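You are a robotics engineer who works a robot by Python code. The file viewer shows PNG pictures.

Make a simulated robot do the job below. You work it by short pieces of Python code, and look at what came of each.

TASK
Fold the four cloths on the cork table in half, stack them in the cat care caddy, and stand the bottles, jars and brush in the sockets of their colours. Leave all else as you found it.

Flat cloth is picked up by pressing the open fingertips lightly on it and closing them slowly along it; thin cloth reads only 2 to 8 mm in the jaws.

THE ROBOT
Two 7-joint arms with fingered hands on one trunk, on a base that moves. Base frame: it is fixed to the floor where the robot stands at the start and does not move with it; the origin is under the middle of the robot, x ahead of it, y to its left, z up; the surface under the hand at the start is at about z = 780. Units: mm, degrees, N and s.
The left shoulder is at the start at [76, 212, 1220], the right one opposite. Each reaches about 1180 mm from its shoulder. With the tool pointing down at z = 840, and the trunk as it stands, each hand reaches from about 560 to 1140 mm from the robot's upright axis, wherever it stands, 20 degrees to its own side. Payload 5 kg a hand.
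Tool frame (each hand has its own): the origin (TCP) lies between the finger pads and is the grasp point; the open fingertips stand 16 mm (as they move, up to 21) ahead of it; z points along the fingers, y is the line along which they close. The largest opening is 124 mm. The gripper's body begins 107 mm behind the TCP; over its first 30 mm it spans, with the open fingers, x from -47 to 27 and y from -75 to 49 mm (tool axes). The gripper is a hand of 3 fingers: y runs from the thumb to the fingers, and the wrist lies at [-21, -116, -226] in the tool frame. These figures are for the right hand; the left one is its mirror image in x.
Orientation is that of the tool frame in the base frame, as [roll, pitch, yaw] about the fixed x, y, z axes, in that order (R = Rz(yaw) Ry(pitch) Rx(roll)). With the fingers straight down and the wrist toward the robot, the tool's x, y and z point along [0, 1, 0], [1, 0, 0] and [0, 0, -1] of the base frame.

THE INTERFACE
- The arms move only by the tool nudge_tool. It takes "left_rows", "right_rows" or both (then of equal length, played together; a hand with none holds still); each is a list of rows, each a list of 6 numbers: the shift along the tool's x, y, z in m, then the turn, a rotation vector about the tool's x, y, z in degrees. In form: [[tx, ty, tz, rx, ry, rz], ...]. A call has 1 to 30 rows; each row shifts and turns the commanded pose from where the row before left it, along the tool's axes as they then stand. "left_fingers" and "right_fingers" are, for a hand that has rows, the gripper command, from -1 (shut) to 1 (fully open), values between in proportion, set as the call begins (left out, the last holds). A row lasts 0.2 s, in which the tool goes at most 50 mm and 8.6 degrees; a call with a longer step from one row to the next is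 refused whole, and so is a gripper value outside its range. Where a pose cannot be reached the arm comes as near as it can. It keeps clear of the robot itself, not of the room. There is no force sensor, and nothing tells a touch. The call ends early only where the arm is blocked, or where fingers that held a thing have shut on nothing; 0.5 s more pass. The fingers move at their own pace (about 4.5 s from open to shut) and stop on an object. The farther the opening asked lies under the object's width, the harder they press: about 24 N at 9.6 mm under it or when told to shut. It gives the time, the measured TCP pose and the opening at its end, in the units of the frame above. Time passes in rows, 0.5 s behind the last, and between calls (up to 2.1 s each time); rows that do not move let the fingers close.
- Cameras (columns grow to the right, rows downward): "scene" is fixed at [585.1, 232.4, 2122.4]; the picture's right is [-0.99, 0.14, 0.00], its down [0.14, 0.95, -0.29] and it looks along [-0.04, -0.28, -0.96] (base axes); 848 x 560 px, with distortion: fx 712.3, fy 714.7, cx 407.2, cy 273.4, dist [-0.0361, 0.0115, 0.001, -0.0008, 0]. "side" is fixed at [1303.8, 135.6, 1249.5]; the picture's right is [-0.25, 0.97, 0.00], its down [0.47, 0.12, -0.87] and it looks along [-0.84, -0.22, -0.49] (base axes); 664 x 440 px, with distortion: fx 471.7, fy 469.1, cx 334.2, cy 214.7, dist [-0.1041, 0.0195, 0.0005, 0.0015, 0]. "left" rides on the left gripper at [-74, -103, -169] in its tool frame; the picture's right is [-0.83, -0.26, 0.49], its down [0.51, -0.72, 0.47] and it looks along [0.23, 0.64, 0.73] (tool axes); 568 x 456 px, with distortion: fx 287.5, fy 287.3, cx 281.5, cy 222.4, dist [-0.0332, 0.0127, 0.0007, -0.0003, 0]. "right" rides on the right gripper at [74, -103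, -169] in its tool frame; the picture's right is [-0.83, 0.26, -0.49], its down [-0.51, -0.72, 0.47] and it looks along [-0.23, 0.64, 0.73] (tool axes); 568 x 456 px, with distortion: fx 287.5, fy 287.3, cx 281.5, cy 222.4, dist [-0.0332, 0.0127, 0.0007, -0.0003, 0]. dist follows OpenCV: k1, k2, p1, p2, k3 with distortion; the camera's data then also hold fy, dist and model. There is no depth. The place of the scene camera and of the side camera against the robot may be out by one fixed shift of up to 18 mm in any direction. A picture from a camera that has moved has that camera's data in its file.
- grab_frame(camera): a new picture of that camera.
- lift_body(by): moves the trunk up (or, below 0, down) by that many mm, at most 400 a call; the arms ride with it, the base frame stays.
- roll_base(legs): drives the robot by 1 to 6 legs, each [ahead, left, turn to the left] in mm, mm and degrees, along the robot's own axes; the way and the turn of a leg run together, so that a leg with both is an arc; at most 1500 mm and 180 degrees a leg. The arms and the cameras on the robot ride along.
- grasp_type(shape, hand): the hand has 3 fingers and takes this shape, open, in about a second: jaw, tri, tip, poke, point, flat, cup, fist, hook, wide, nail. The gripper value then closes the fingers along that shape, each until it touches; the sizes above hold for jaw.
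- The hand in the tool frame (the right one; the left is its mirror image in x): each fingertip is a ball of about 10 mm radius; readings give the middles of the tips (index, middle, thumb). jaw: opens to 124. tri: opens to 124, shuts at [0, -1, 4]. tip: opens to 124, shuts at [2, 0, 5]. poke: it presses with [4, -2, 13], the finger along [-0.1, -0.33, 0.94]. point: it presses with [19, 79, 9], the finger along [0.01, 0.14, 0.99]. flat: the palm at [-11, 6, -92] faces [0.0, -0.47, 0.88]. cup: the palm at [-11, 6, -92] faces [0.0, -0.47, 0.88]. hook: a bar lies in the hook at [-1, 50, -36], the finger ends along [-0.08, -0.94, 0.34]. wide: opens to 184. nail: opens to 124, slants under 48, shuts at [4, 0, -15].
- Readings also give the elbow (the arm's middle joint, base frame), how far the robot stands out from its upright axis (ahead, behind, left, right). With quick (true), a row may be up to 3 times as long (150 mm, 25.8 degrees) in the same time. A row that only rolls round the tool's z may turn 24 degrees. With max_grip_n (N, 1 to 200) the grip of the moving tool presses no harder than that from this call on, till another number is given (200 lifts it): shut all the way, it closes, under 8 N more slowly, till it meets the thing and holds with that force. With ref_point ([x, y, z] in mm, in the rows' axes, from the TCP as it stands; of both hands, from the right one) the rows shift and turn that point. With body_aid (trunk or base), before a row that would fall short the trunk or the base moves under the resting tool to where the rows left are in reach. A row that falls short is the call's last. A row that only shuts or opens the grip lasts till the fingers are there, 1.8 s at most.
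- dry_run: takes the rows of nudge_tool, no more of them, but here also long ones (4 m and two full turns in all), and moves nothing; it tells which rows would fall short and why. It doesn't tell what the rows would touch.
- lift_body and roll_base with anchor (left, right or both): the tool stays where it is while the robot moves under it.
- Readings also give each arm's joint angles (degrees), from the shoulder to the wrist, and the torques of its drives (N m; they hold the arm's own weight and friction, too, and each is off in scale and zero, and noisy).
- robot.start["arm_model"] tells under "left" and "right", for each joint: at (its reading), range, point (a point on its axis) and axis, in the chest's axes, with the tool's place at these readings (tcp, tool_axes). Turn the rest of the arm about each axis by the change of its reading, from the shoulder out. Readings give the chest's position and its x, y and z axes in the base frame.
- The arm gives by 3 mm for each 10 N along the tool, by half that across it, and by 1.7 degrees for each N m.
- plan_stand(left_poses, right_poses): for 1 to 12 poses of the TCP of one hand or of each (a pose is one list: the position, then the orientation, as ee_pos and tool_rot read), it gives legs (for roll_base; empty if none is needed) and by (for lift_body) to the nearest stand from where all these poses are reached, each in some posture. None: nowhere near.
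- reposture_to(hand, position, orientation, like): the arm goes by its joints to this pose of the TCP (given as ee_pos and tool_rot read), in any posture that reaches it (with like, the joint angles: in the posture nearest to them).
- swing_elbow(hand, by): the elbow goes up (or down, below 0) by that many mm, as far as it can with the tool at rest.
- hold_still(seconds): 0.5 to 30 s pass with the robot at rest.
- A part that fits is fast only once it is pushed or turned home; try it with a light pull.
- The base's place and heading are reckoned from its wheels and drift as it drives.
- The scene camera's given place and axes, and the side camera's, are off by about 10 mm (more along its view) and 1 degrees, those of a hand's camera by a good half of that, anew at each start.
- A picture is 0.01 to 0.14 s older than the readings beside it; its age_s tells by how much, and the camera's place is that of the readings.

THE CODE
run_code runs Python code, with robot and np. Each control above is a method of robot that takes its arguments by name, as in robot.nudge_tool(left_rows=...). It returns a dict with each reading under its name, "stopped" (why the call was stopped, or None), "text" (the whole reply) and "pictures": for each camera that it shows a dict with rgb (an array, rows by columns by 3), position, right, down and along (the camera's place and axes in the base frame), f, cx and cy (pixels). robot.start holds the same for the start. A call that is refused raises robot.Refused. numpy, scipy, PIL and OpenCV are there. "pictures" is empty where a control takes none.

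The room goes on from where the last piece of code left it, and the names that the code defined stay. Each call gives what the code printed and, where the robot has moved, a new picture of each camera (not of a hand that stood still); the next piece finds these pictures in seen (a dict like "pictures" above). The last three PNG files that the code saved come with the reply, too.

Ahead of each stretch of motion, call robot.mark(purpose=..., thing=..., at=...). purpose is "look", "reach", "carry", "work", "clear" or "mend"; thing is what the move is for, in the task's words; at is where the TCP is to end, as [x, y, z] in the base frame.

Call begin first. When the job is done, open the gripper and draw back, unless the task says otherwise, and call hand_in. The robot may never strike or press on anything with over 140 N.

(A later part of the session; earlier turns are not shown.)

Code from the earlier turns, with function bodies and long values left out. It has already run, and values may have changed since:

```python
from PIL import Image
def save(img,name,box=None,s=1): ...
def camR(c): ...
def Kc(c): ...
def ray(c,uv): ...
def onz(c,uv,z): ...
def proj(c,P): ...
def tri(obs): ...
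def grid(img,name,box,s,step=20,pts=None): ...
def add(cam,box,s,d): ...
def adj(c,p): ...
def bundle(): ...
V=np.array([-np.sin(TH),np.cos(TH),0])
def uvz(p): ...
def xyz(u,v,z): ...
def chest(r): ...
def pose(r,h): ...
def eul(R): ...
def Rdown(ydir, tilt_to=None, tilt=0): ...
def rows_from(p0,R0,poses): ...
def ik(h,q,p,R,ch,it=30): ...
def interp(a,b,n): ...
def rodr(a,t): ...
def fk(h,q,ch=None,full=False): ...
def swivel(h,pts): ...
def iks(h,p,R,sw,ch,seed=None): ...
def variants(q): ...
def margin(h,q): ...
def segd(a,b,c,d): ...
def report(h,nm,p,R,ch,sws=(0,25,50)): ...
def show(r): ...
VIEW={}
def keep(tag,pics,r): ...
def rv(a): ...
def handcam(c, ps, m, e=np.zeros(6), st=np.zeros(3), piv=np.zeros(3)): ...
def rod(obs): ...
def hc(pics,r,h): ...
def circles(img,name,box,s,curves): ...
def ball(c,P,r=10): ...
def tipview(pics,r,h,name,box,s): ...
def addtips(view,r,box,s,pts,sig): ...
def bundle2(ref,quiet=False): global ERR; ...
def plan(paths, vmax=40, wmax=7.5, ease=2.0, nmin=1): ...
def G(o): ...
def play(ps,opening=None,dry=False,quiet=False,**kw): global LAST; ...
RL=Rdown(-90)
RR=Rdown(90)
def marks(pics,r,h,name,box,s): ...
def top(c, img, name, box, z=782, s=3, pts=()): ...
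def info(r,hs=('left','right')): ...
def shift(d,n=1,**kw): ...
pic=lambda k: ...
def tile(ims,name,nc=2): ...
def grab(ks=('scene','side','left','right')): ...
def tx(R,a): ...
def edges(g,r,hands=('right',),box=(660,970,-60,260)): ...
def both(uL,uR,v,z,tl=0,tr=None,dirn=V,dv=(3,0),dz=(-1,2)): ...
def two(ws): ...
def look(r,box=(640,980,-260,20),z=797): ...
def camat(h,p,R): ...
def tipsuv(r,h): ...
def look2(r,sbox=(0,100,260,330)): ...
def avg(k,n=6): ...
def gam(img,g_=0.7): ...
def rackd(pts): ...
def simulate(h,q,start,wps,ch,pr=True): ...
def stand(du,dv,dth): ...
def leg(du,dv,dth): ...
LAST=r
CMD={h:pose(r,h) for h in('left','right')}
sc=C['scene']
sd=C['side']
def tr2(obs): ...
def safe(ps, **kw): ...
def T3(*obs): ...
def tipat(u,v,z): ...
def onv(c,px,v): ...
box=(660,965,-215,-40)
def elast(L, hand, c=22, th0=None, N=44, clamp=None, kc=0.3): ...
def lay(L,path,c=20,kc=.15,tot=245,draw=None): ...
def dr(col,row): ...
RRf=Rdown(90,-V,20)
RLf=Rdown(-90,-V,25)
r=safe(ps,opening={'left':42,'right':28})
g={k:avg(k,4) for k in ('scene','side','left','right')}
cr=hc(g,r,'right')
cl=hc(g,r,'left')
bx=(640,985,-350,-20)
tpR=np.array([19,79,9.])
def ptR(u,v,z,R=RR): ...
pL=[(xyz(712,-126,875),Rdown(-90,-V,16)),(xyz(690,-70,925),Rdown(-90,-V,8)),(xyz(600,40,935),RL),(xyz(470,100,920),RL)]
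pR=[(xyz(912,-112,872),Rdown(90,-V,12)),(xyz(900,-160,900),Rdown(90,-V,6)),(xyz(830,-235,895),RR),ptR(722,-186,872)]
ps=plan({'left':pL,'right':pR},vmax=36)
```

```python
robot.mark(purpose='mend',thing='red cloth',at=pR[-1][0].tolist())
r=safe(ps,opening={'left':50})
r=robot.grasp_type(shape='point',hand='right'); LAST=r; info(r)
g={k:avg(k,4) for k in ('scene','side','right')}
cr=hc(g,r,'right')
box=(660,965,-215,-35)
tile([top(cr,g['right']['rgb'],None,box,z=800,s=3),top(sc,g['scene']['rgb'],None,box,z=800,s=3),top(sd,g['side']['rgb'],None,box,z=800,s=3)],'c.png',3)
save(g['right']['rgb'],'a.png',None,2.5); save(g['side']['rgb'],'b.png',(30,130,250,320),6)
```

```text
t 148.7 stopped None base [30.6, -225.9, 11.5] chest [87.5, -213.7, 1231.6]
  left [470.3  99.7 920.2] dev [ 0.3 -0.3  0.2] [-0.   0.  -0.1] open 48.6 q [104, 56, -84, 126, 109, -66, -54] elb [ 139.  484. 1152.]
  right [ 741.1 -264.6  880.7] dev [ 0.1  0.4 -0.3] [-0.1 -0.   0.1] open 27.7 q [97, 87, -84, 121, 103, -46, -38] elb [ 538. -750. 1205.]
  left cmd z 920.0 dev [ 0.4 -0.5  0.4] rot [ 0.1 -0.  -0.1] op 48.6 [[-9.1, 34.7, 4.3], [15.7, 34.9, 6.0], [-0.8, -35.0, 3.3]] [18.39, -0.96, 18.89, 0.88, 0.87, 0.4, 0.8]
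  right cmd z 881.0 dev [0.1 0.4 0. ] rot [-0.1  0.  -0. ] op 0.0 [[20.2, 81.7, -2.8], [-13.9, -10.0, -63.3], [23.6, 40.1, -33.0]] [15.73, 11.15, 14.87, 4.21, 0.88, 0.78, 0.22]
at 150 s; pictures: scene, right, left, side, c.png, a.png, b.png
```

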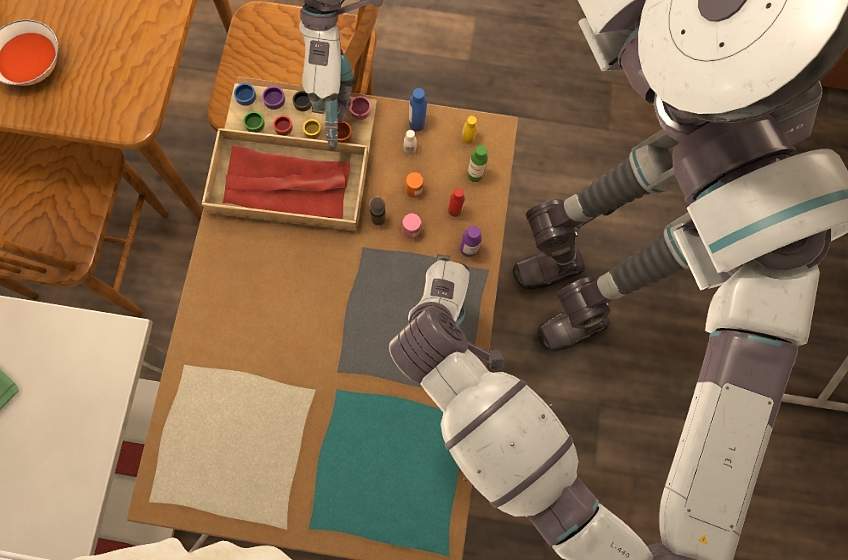

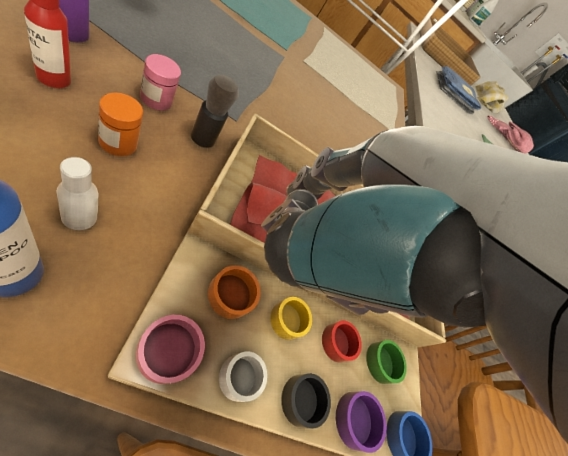

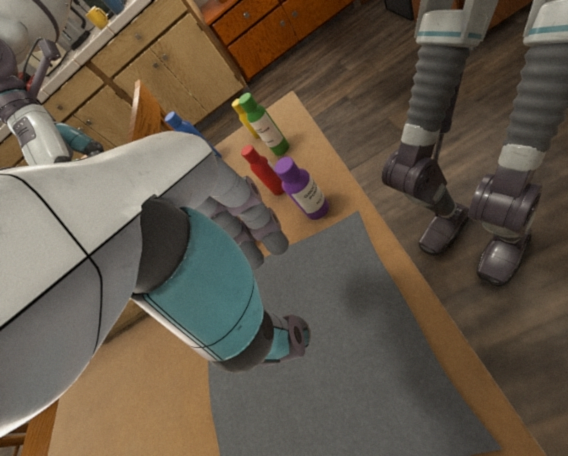

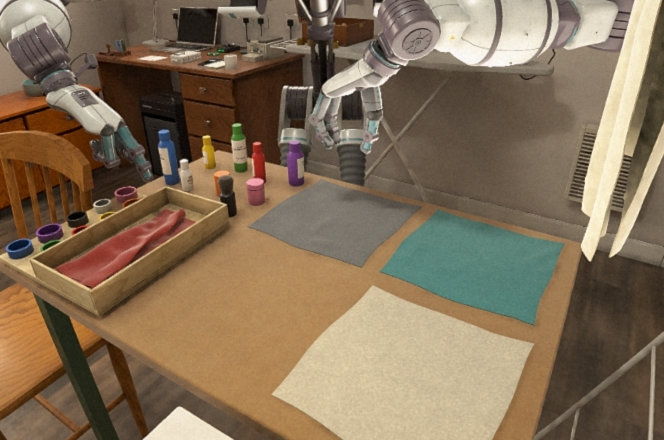

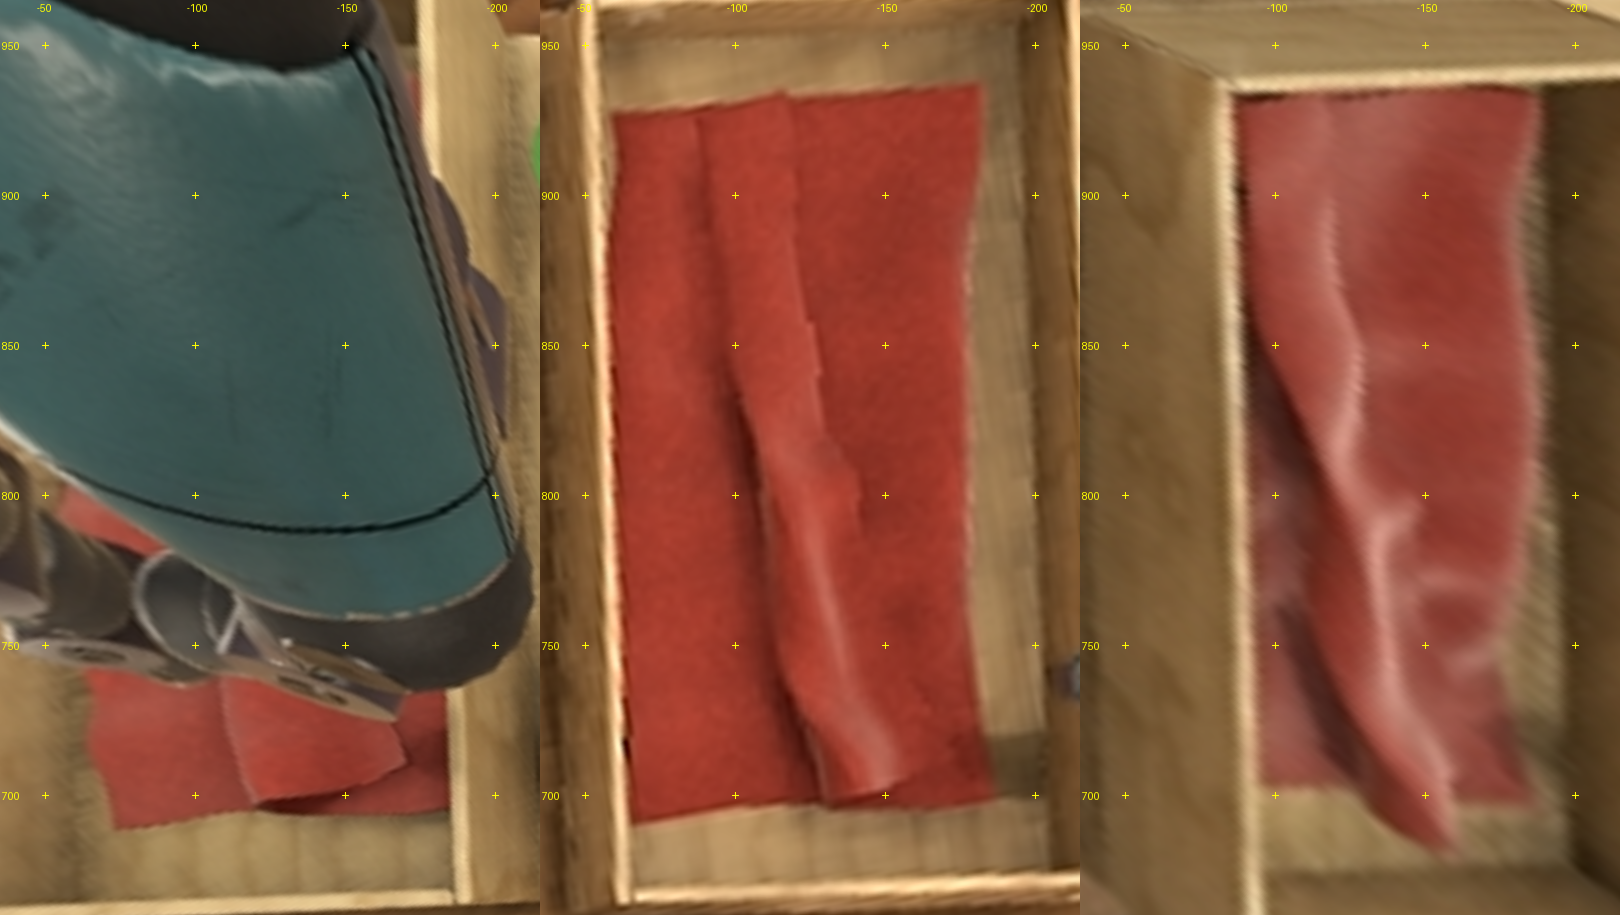

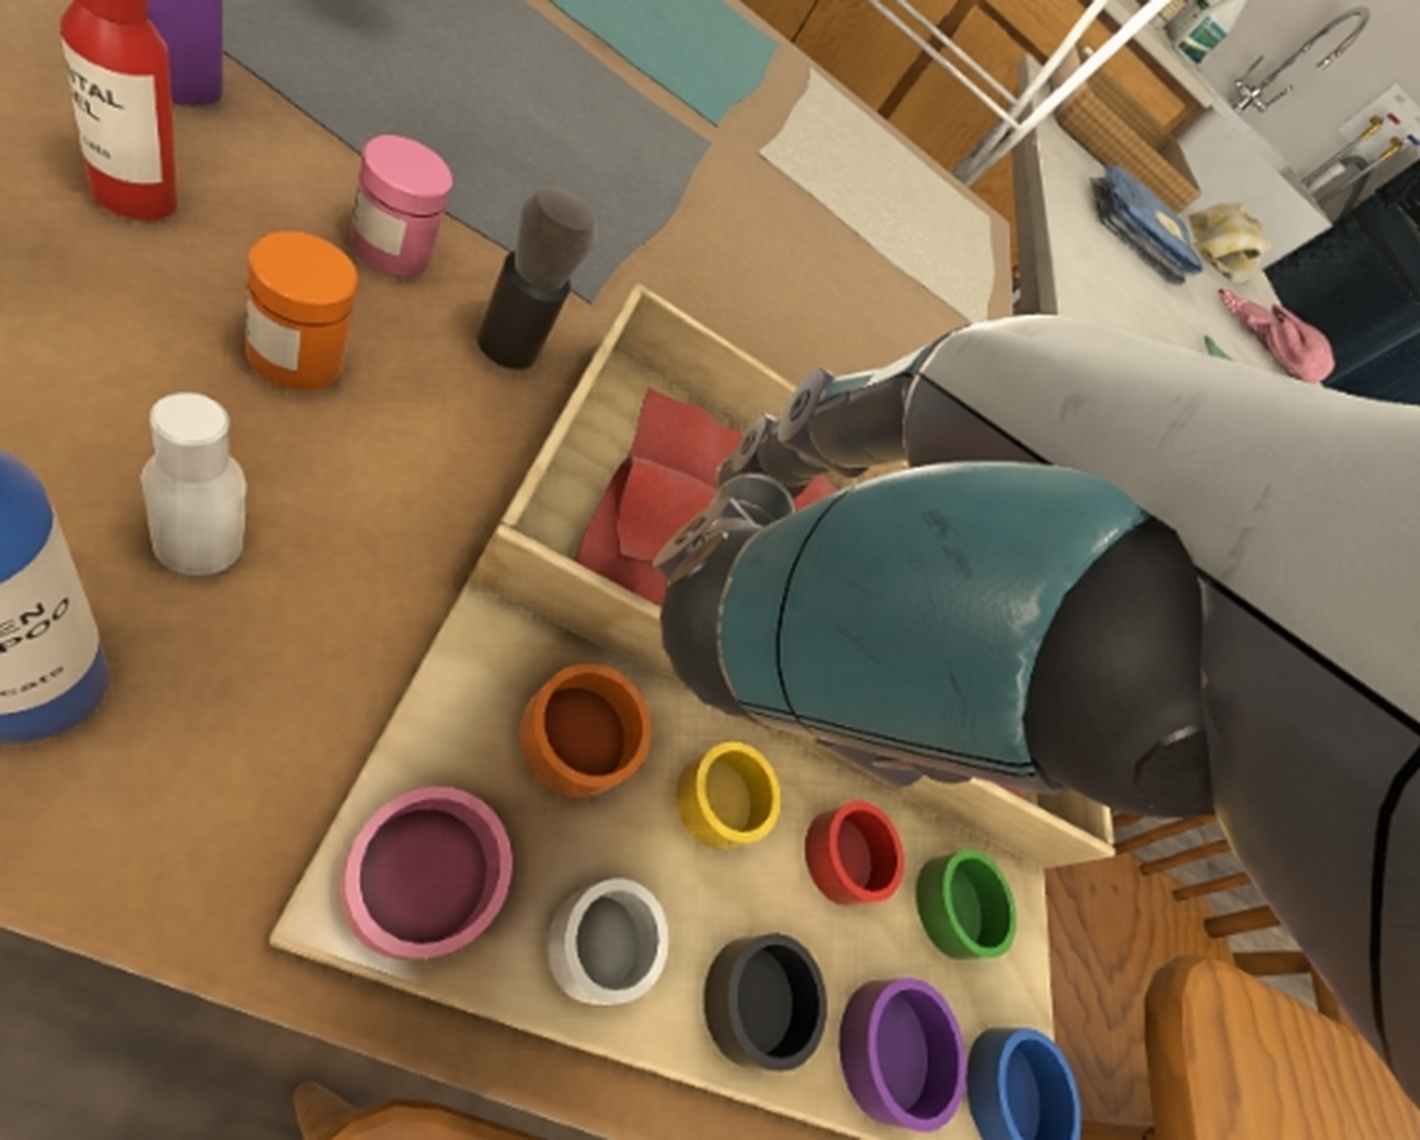

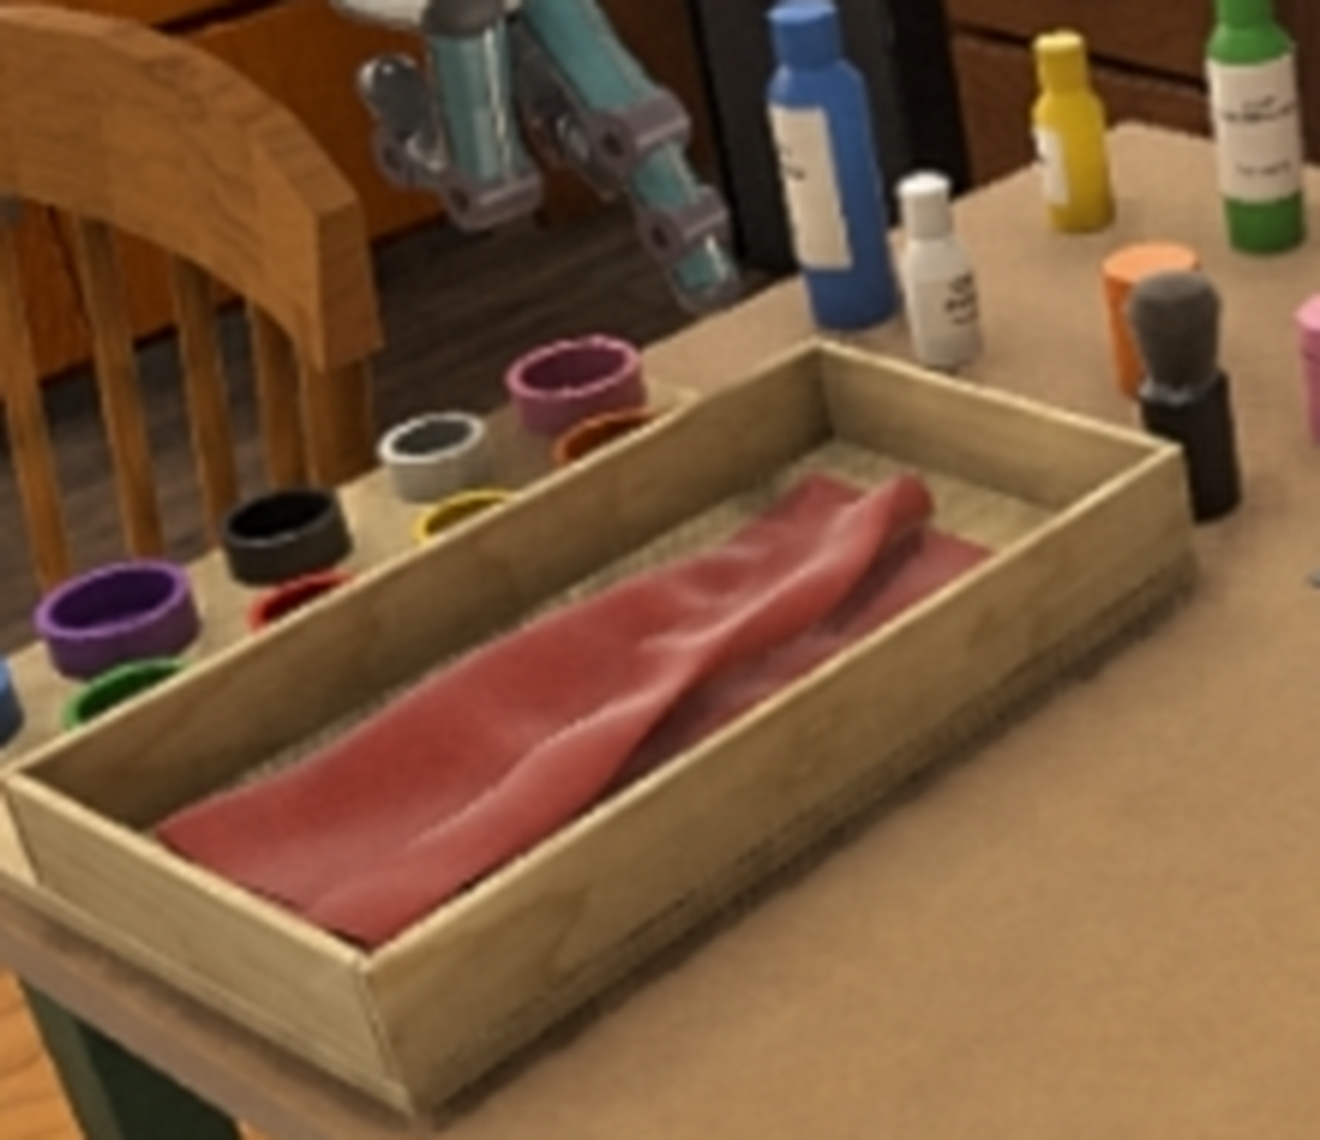

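```python
keep('2',g,r) if False else None
SNAP={'point':(g,r)}
tpR=np.array([20.2,81.7,-2.8])
def ptR(u,v,zb,R=RR): return (xyz(u-0.8,v+1.8,zb+10+2.2)-R@tpR,R)   # true ball bottom at zb
ps=plan({'right':[ptR(720,-185,815),ptR(720,-181,802),ptR(720,-170,800.5),ptR(719,-118,800.5)]},vmax=14,ease=1.5)
robot.mark(purpose='mend',thing='red cloth',at=ps['right'][-1][0].tolist())
r=safe(ps); info(r,('right',))
def v3(r,z=800):
    g=grab(('scene','side','right')); cr=hc(g,r,'right')
    tile([top(cr,g['right']['rgb'],None,box,z=z,s=3),top(sc,g['scene']['rgb'],None,box,z=z,s=3),top(sd,g['side']['rgb'],None,box,z=z,s=3)],'c.png',3)
    save(g['right']['rgb'],'a.png',(150,90,400,290),5); save(g['side']['rgb'],'b.png',(30,160,250,320),6); return g
g=v3(r)
```

```text
t 153.1 stopped None base [30.6, -225.9, 11.5] chest [87.0, -213.5, 1230.8]
  left [470.3  99.4 920.5] dev [ 0.3 -0.6  0.5] [ 0.1 -0.  -0.1] open 48.6 q [104, 56, -84, 126, 109, -66, -54] elb [ 140.  484. 1151.]
  right [ 737.8 -198.2  810. ] dev [-0.6 -0.3  0.1] [-0.   0.1  0.1] open 0.0 q [96, 78, -90, 118, 93, -39, -29] elb [ 592. -702. 1169.]
  right cmd z 809.9 dev [-0.6 -0.3  0.1] rot [-0.   0.1  0.1] op 0.0 [[17.6, 78.2, -0.1], [-14.6, -10.2, -69.9], [23.0, 37.1, -32.9]] [19.99, 11.22, 14.94, 5.92, 0.57, 1.07, 0.19]
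at 153 s; pictures: scene, right, side, c.png, a.png, b.png
```

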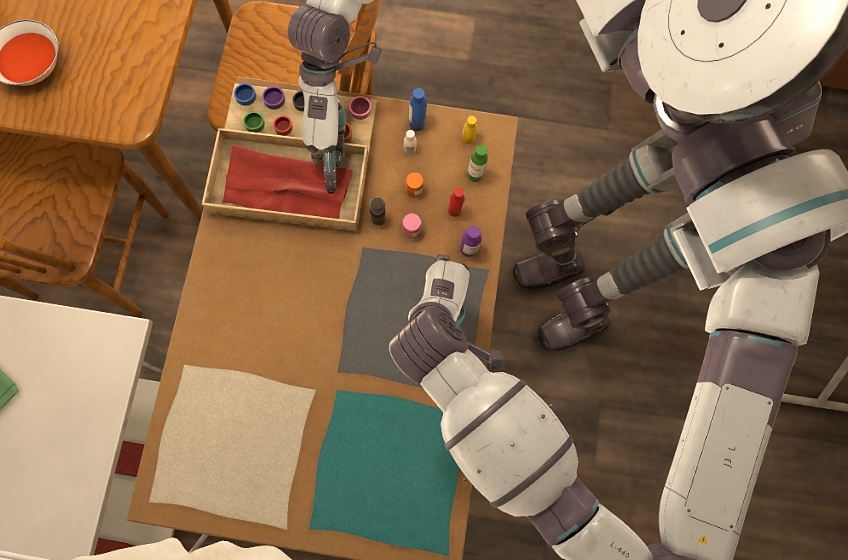

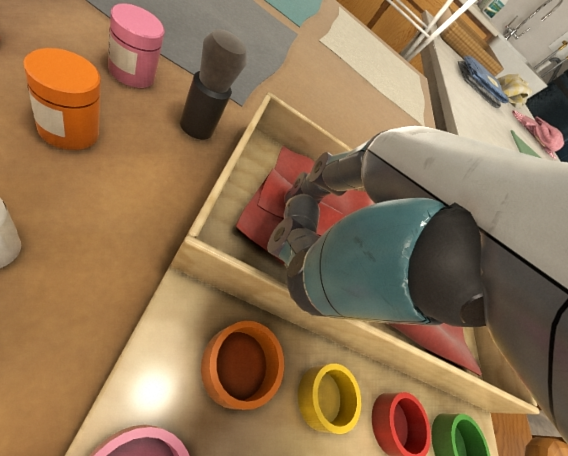

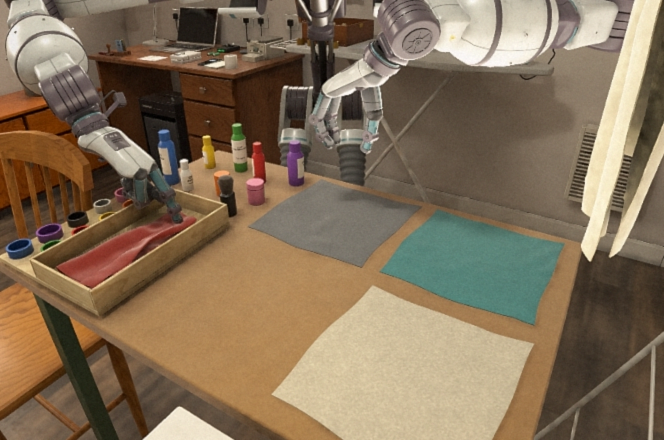

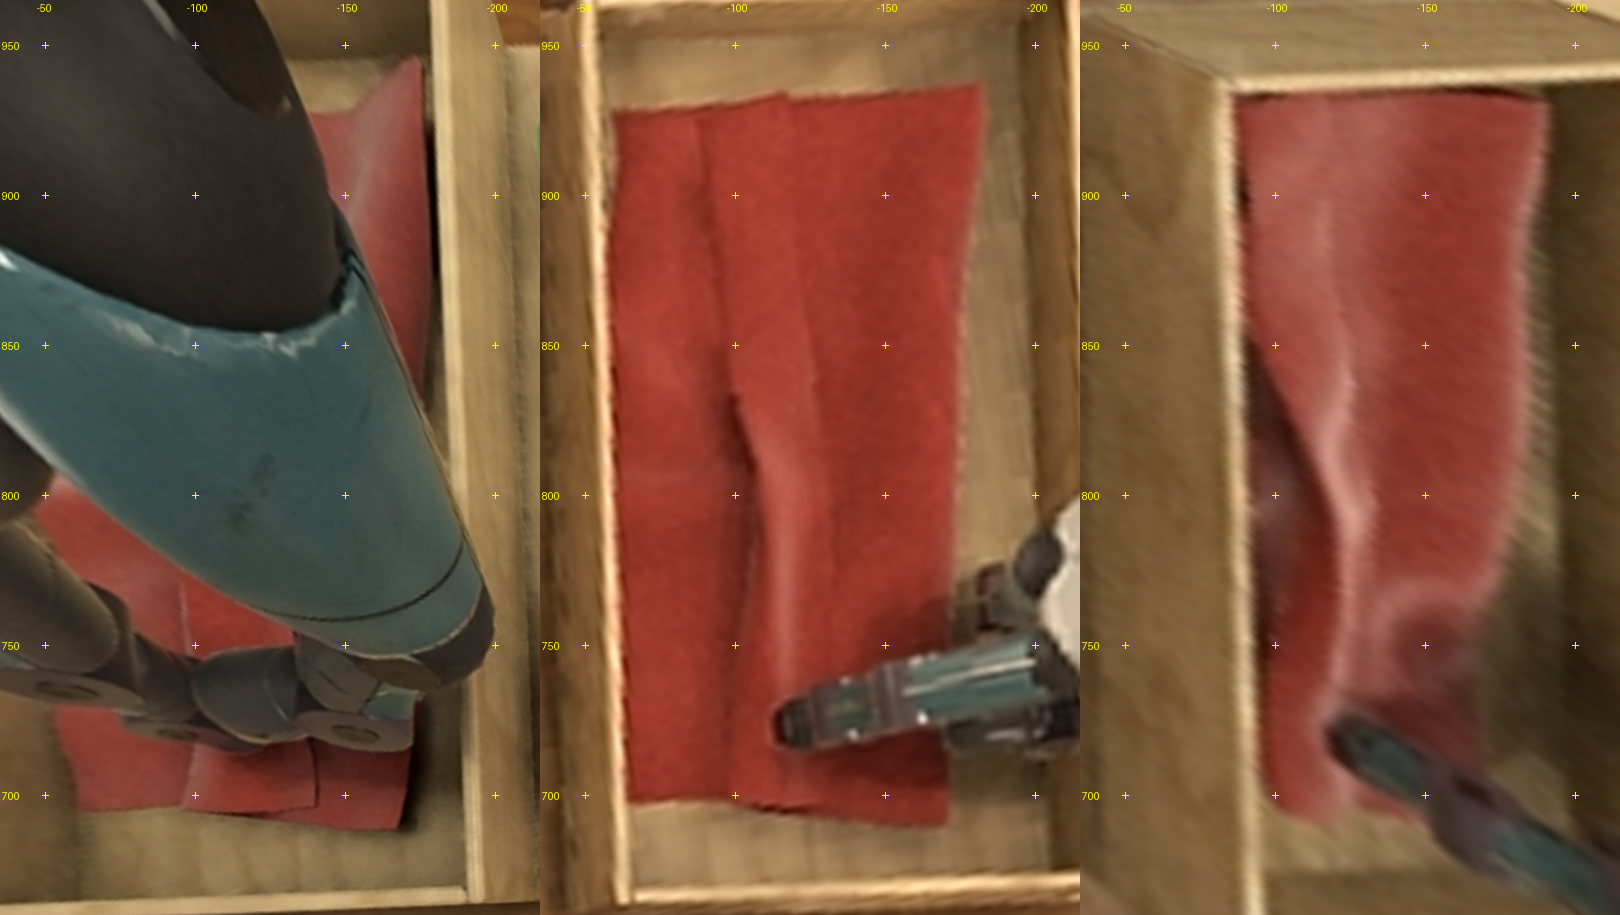

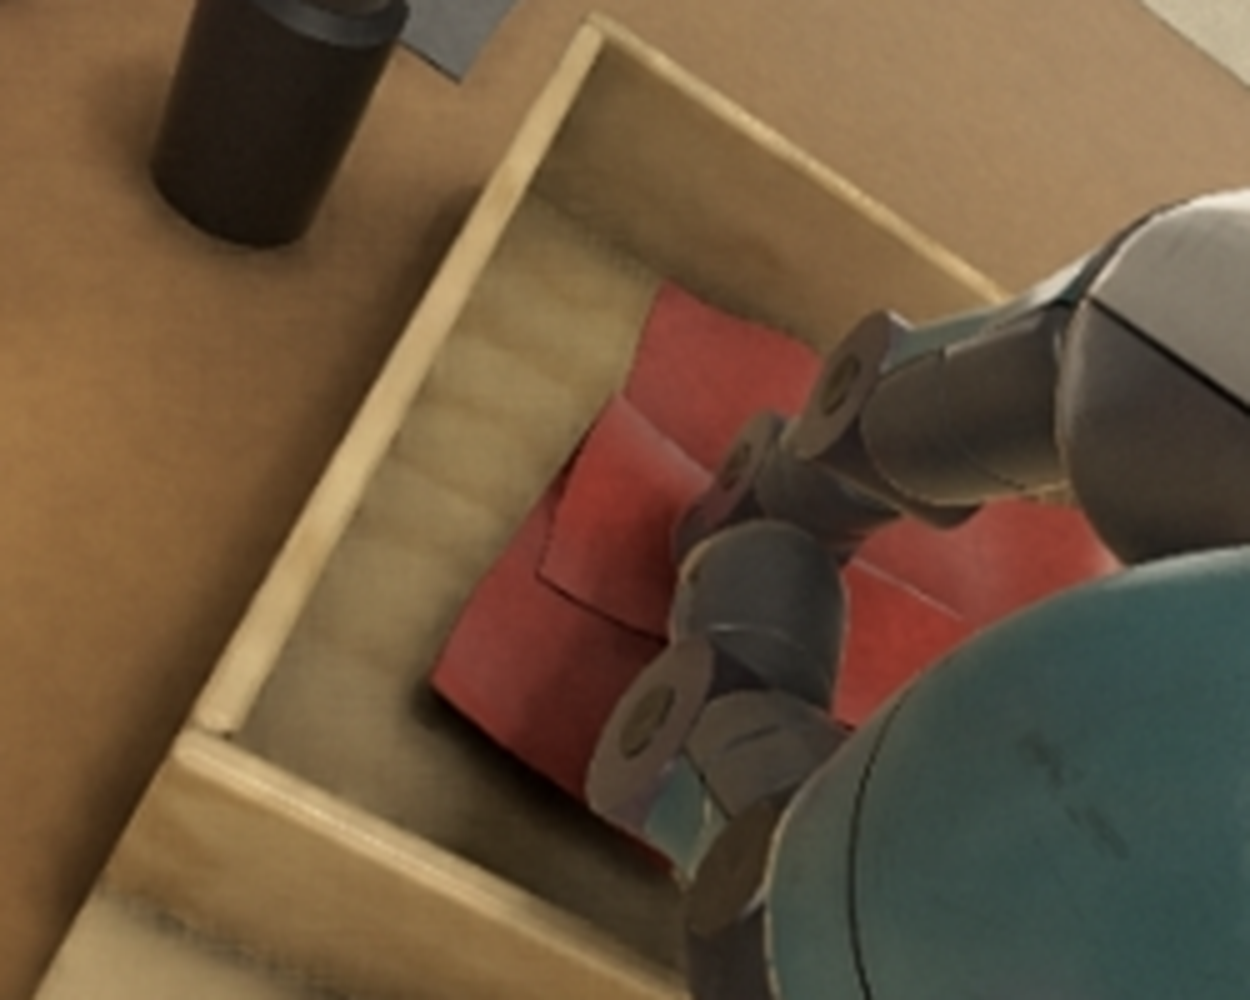

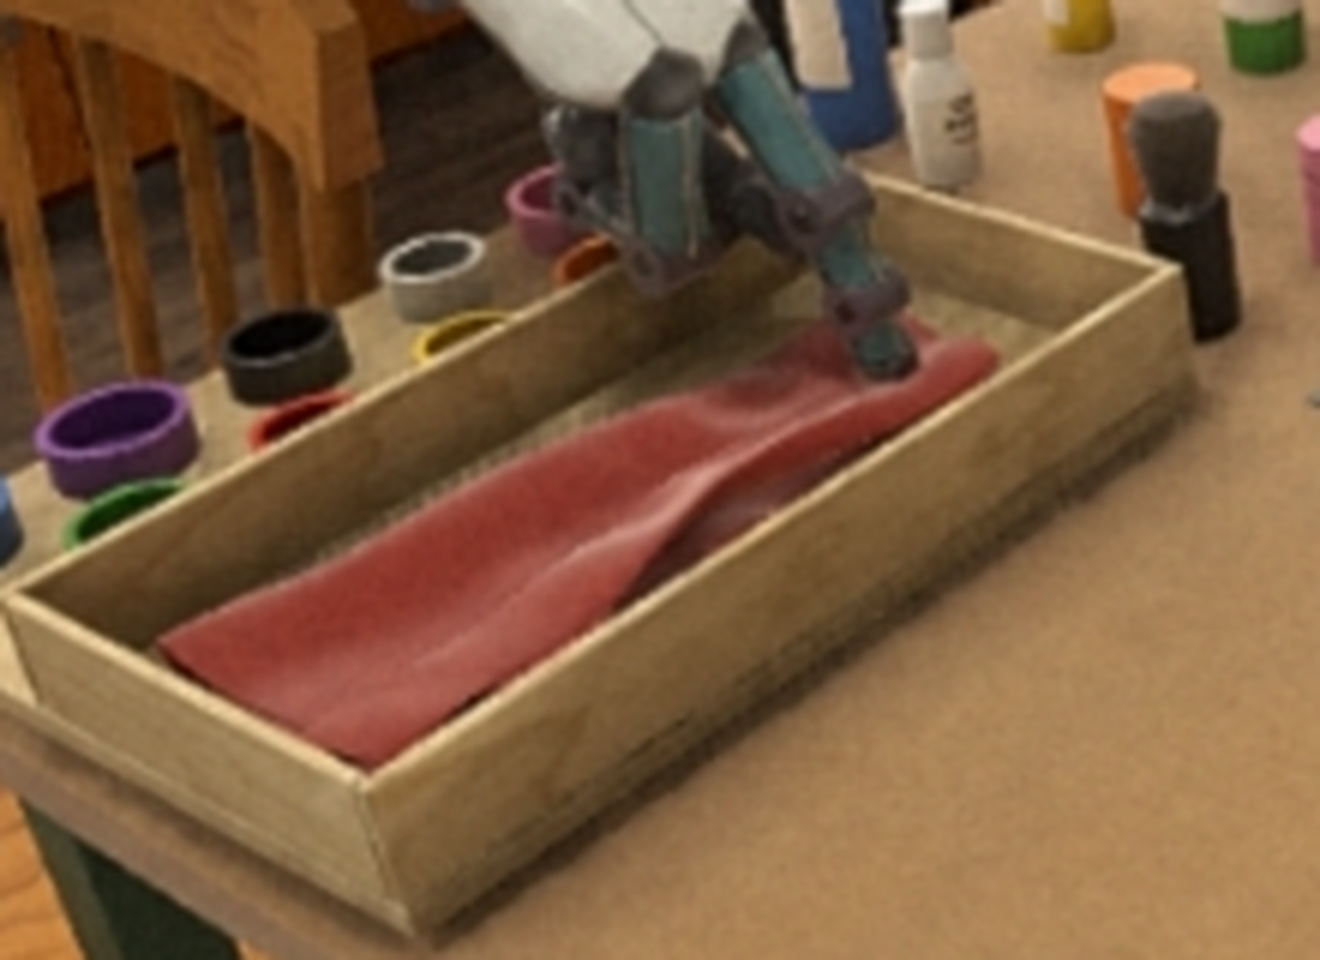

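```python
robot.mark(purpose='mend',thing='red cloth',at=xyz(910,-131,862).tolist())
p0=uvz(CMD['right'][0])
r=safe(plan({'right':[(xyz(p0[0]+3,p0[1],850),RR),(xyz(p0[0]+40,p0[1]+15,890),RR)]},vmax=30,ease=1),quiet=True)
r=robot.grasp_type(shape='jaw',hand='right'); LAST=r
pL=[(xyz(560,40,930),RL),(xyz(680,-70,915),RL),(xyz(714,-140,885),RL),(xyz(716,-148,862),RL)]
pR=[(xyz(850,-165,893),RR),(xyz(905,-140,890),RR),(xyz(910,-133,878),RR),(xyz(910,-131,862),RR)]
ps=plan({'left':pL,'right':pR},vmax=26,nmin=18)
if play(ps,dry=True):
    r=safe(ps,opening={'left':13,'right':17}); info(r)
    g={k:avg(k,4) for k in ('scene','side','left','right')}; cr=hc(g,r,'right'); cl=hc(g,r,'left')
    tile([top(cr,g['right']['rgb'],None,box,z=800,s=2.7),top(cl,gam(g['left']['rgb']),None,box,z=800,s=2.7),top(sc,g['scene']['rgb'],None,box,z=800,s=2.7),top(sd,g['side']['rgb'],None,box,z=800,s=2.7)],'c.png',4)
    save(gam(g['left']['rgb']),'a.png',(60,220,400,456),5); save(g['side']['rgb'],'b.png',(30,160,250,320),6)
```

```text
dry 18 every row is in reach
t 159.8 stopped None base [30.5, -225.9, 11.5] chest [86.9, -213.7, 1231.8]
  left [ 715.8 -149.   862.7] dev [-0.2 -1.   0.7] [ 0.1 -0.  -0.1] open 14.8 q [105, 12, -89, 92, 102, -60, -45] elb [ 437.  291. 1108.]
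  right [ 910.1 -131.5  862. ] dev [ 0.1 -0.5  0. ] [-0.1  0.  -0. ] open 17.5 q [101, 62, -82, 92, 105, -52, -42] elb [ 670. -600. 1150.]
  left cmd z 862.0 dev [-0.2 -1.   0.7] rot [ 0.1 -0.  -0.1] op 14.8 [[-8.6, 15.9, 4.4], [15.0, 17.3, 5.5], [-0.1, -17.9, 3.2]] [27.04, -8.53, 22.61, 2.75, 0.65, 0.79, 0.84]
  right cmd z 862.0 dev [ 0.1 -0.5  0. ] rot [-0.1  0.  -0. ] op 17.5 [[9.3, 16.9, 5.0], [-16.5, 17.9, 5.0], [-0.2, -20.2, 4.0]] [30.59, 7.68, 16.88, 4.61, 0.76, 0.81, 0.25]
at 160 s; pictures: scene, right, left, side, c.png, a.png, b.png
```

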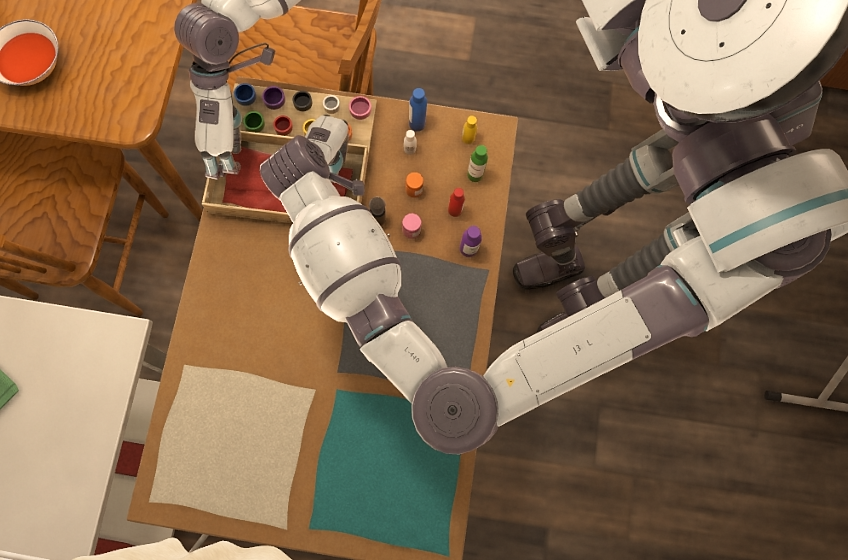

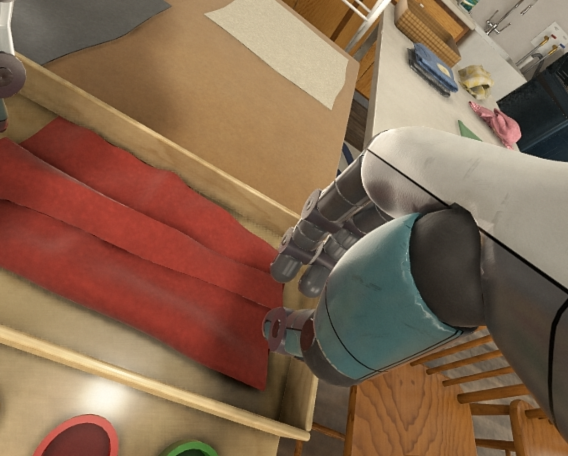

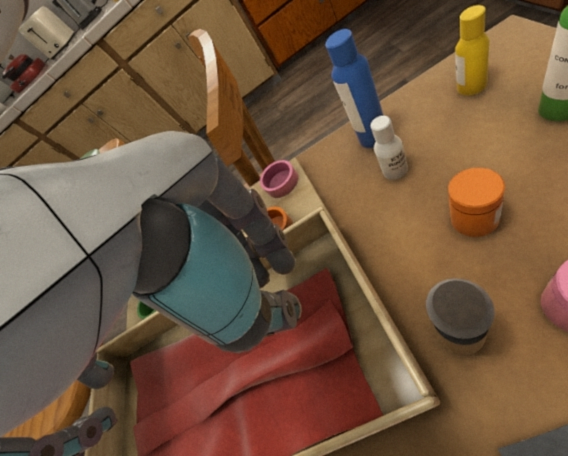

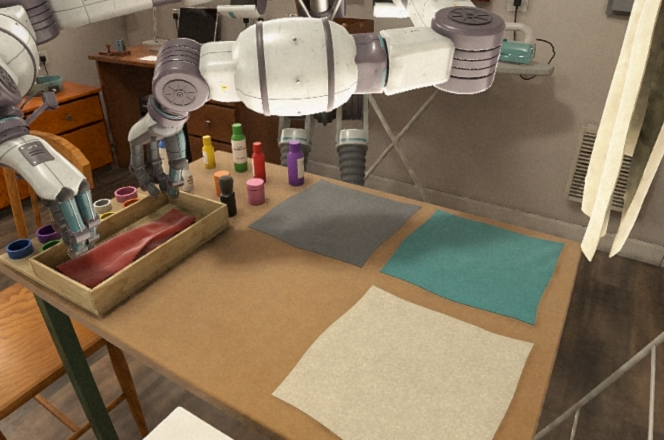

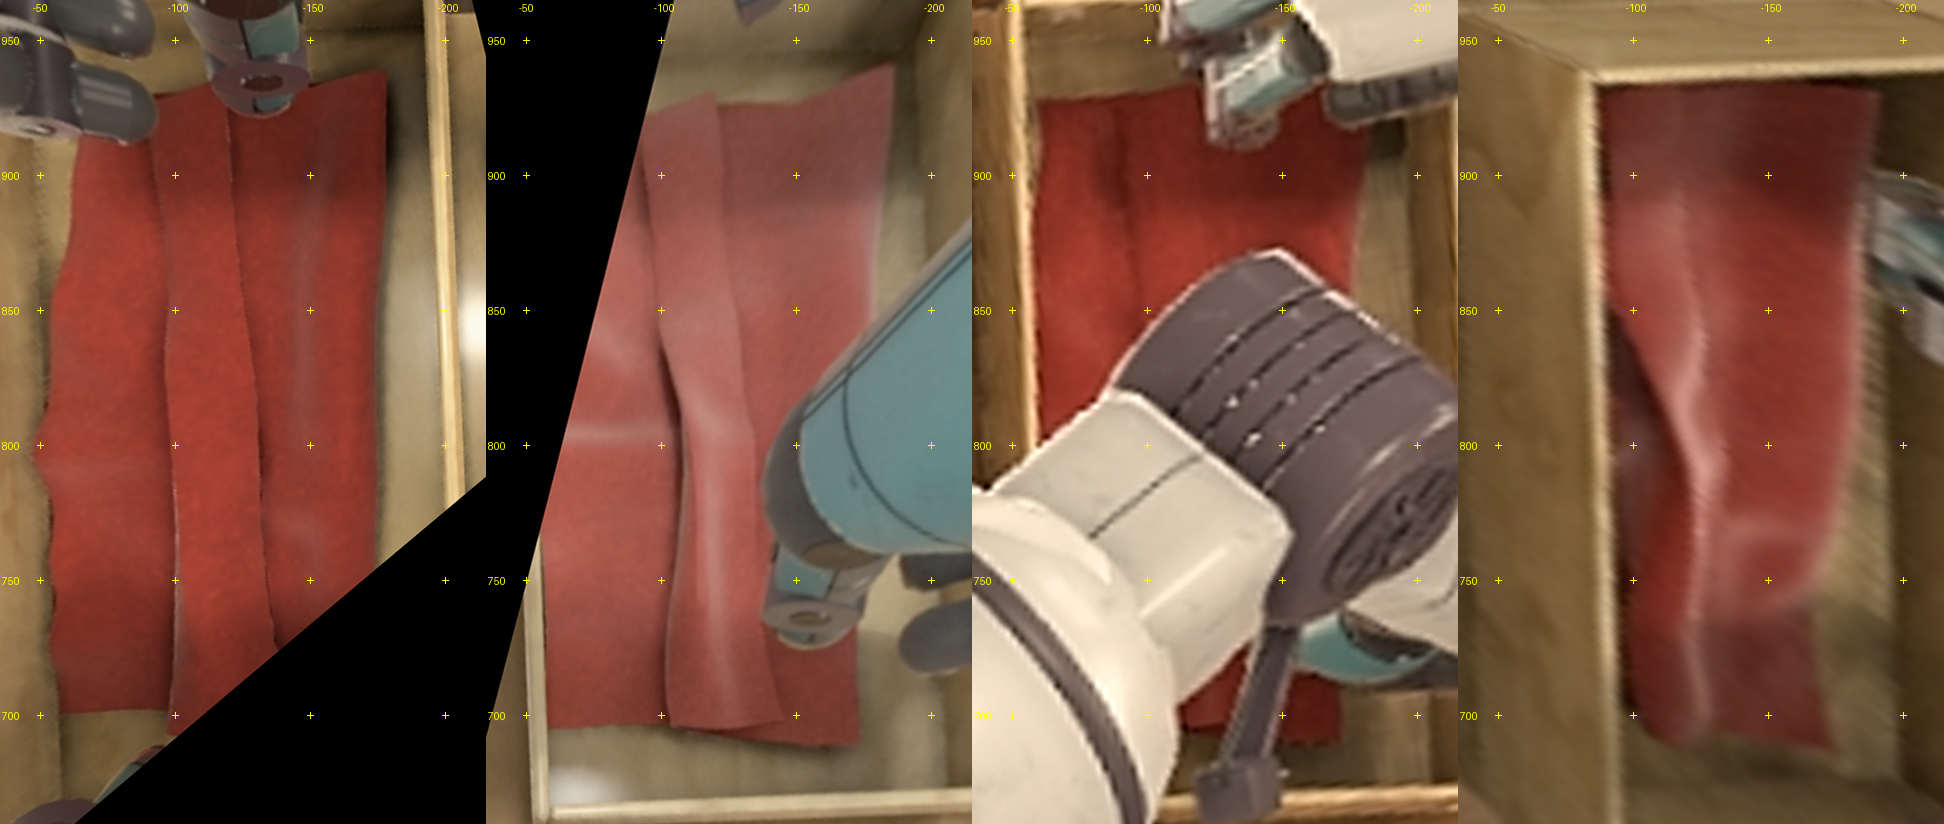

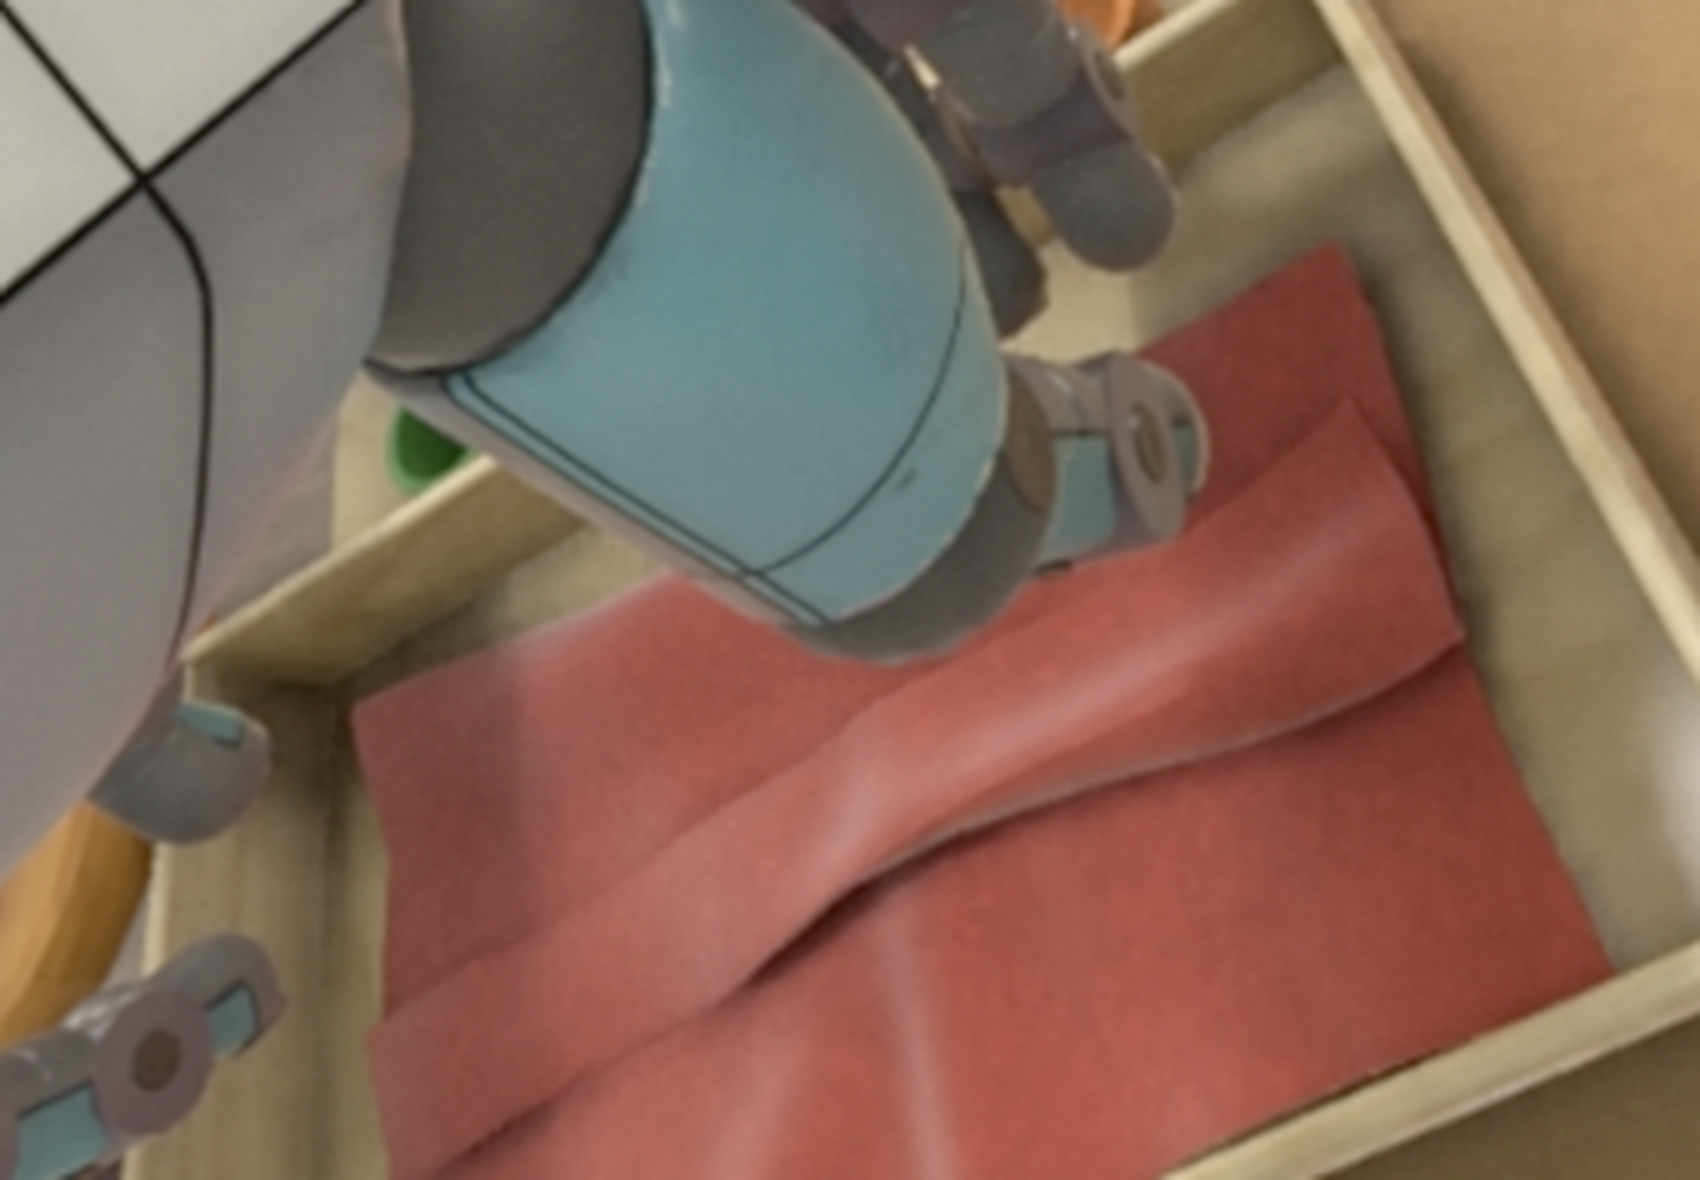

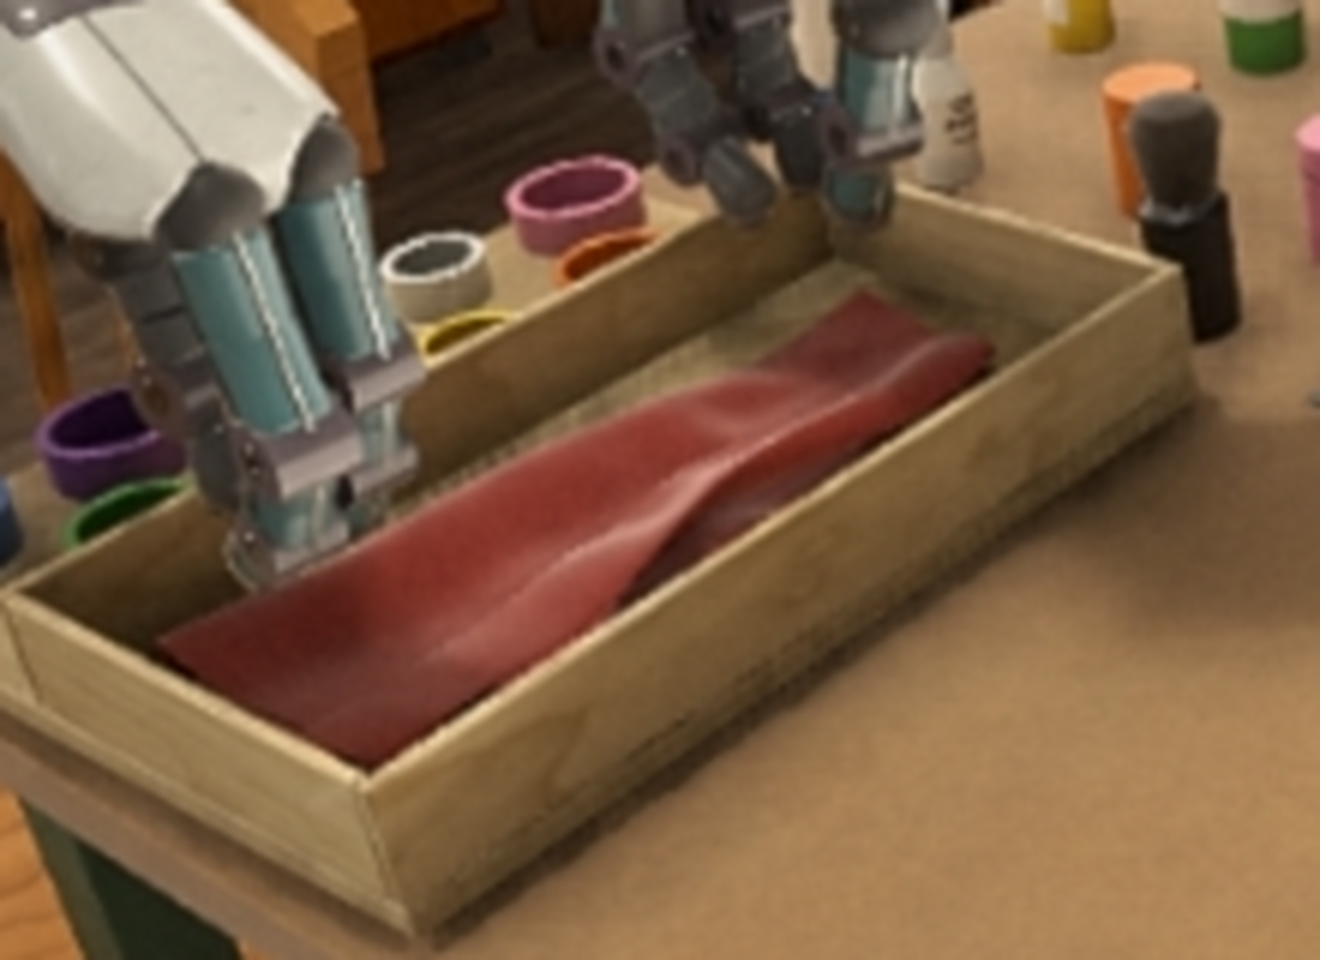

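```python
robot.mark(purpose='mend',thing='red cloth',at=xyz(716,-151,806.5).tolist())
ps=plan({'left':[(xyz(716,-151,820),RL),(xyz(716,-151,806.5),RL)],'right':[(xyz(909,-130,822),tx(RR,-3)),(xyz(909,-130,809),tx(RR,-3))]},vmax=14,ease=2)
r=safe(ps); info(r)
def v4(r,z=800):
    g=grab(); cr=hc(g,r,'right'); cl=hc(g,r,'left')
    tile([top(cr,g['right']['rgb'],None,box,z=z,s=2.7),top(cl,gam(g['left']['rgb']),None,box,z=z,s=2.7),top(sc,g['scene']['rgb'],None,box,z=z,s=2.7),top(sd,g['side']['rgb'],None,box,z=z,s=2.7)],'c.png',4)
    tile([Image.fromarray(gam(g['left']['rgb'])).crop((80,200,400,456)).resize((960,768),Image.LANCZOS),Image.fromarray(g['right']['rgb']).crop((40,180,360,456)).resize((960,828),Image.LANCZOS)],'a.png'); save(g['side']['rgb'],'b.png',(30,160,250,320),6); return g
g=v4(r)
```

```text
t 161.5 stopped None base [30.5, -225.9, 11.5] chest [85.8, -213.5, 1232.2]
  left [ 715.9 -151.5  809.3] dev [-0.1 -0.5  2.8] [ 0.1  0.1 -0.2] open 14.8 q [101, 11, -91, 90, 99, -59, -48] elb [ 432.  282. 1077.]
  right [ 909.  -129.7  812.4] dev [0.  0.3 3.4] [-0.1 -0.1 -0. ] open 17.9 q [96, 62, -82, 90, 108, -47, -48] elb [ 666. -598. 1129.]
  left cmd z 806.5 dev [-0.1 -0.5  2.8] rot [ 0.1  0.1 -0.2] op 14.8 [[-8.6, 15.9, 4.4], [15.0, 17.3, 5.5], [1.6, -17.6, 3.0]] [24.09, -9.25, 18.43, 3.31, 0.29, 0.2, 0.62]
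  right cmd z 809.0 dev [0.  0.3 3.4] rot [-0.1 -0.1 -0. ] op 17.9 [[8.8, 16.9, 4.4], [-15.8, 17.8, 4.1], [-0.1, -20.4, 2.8]] [27.14, 9.0, 13.43, 4.56, 0.4, 0.47, 0.12]
at 162 s; pictures: scene, right, left, side, c.png, a.png, b.png
```

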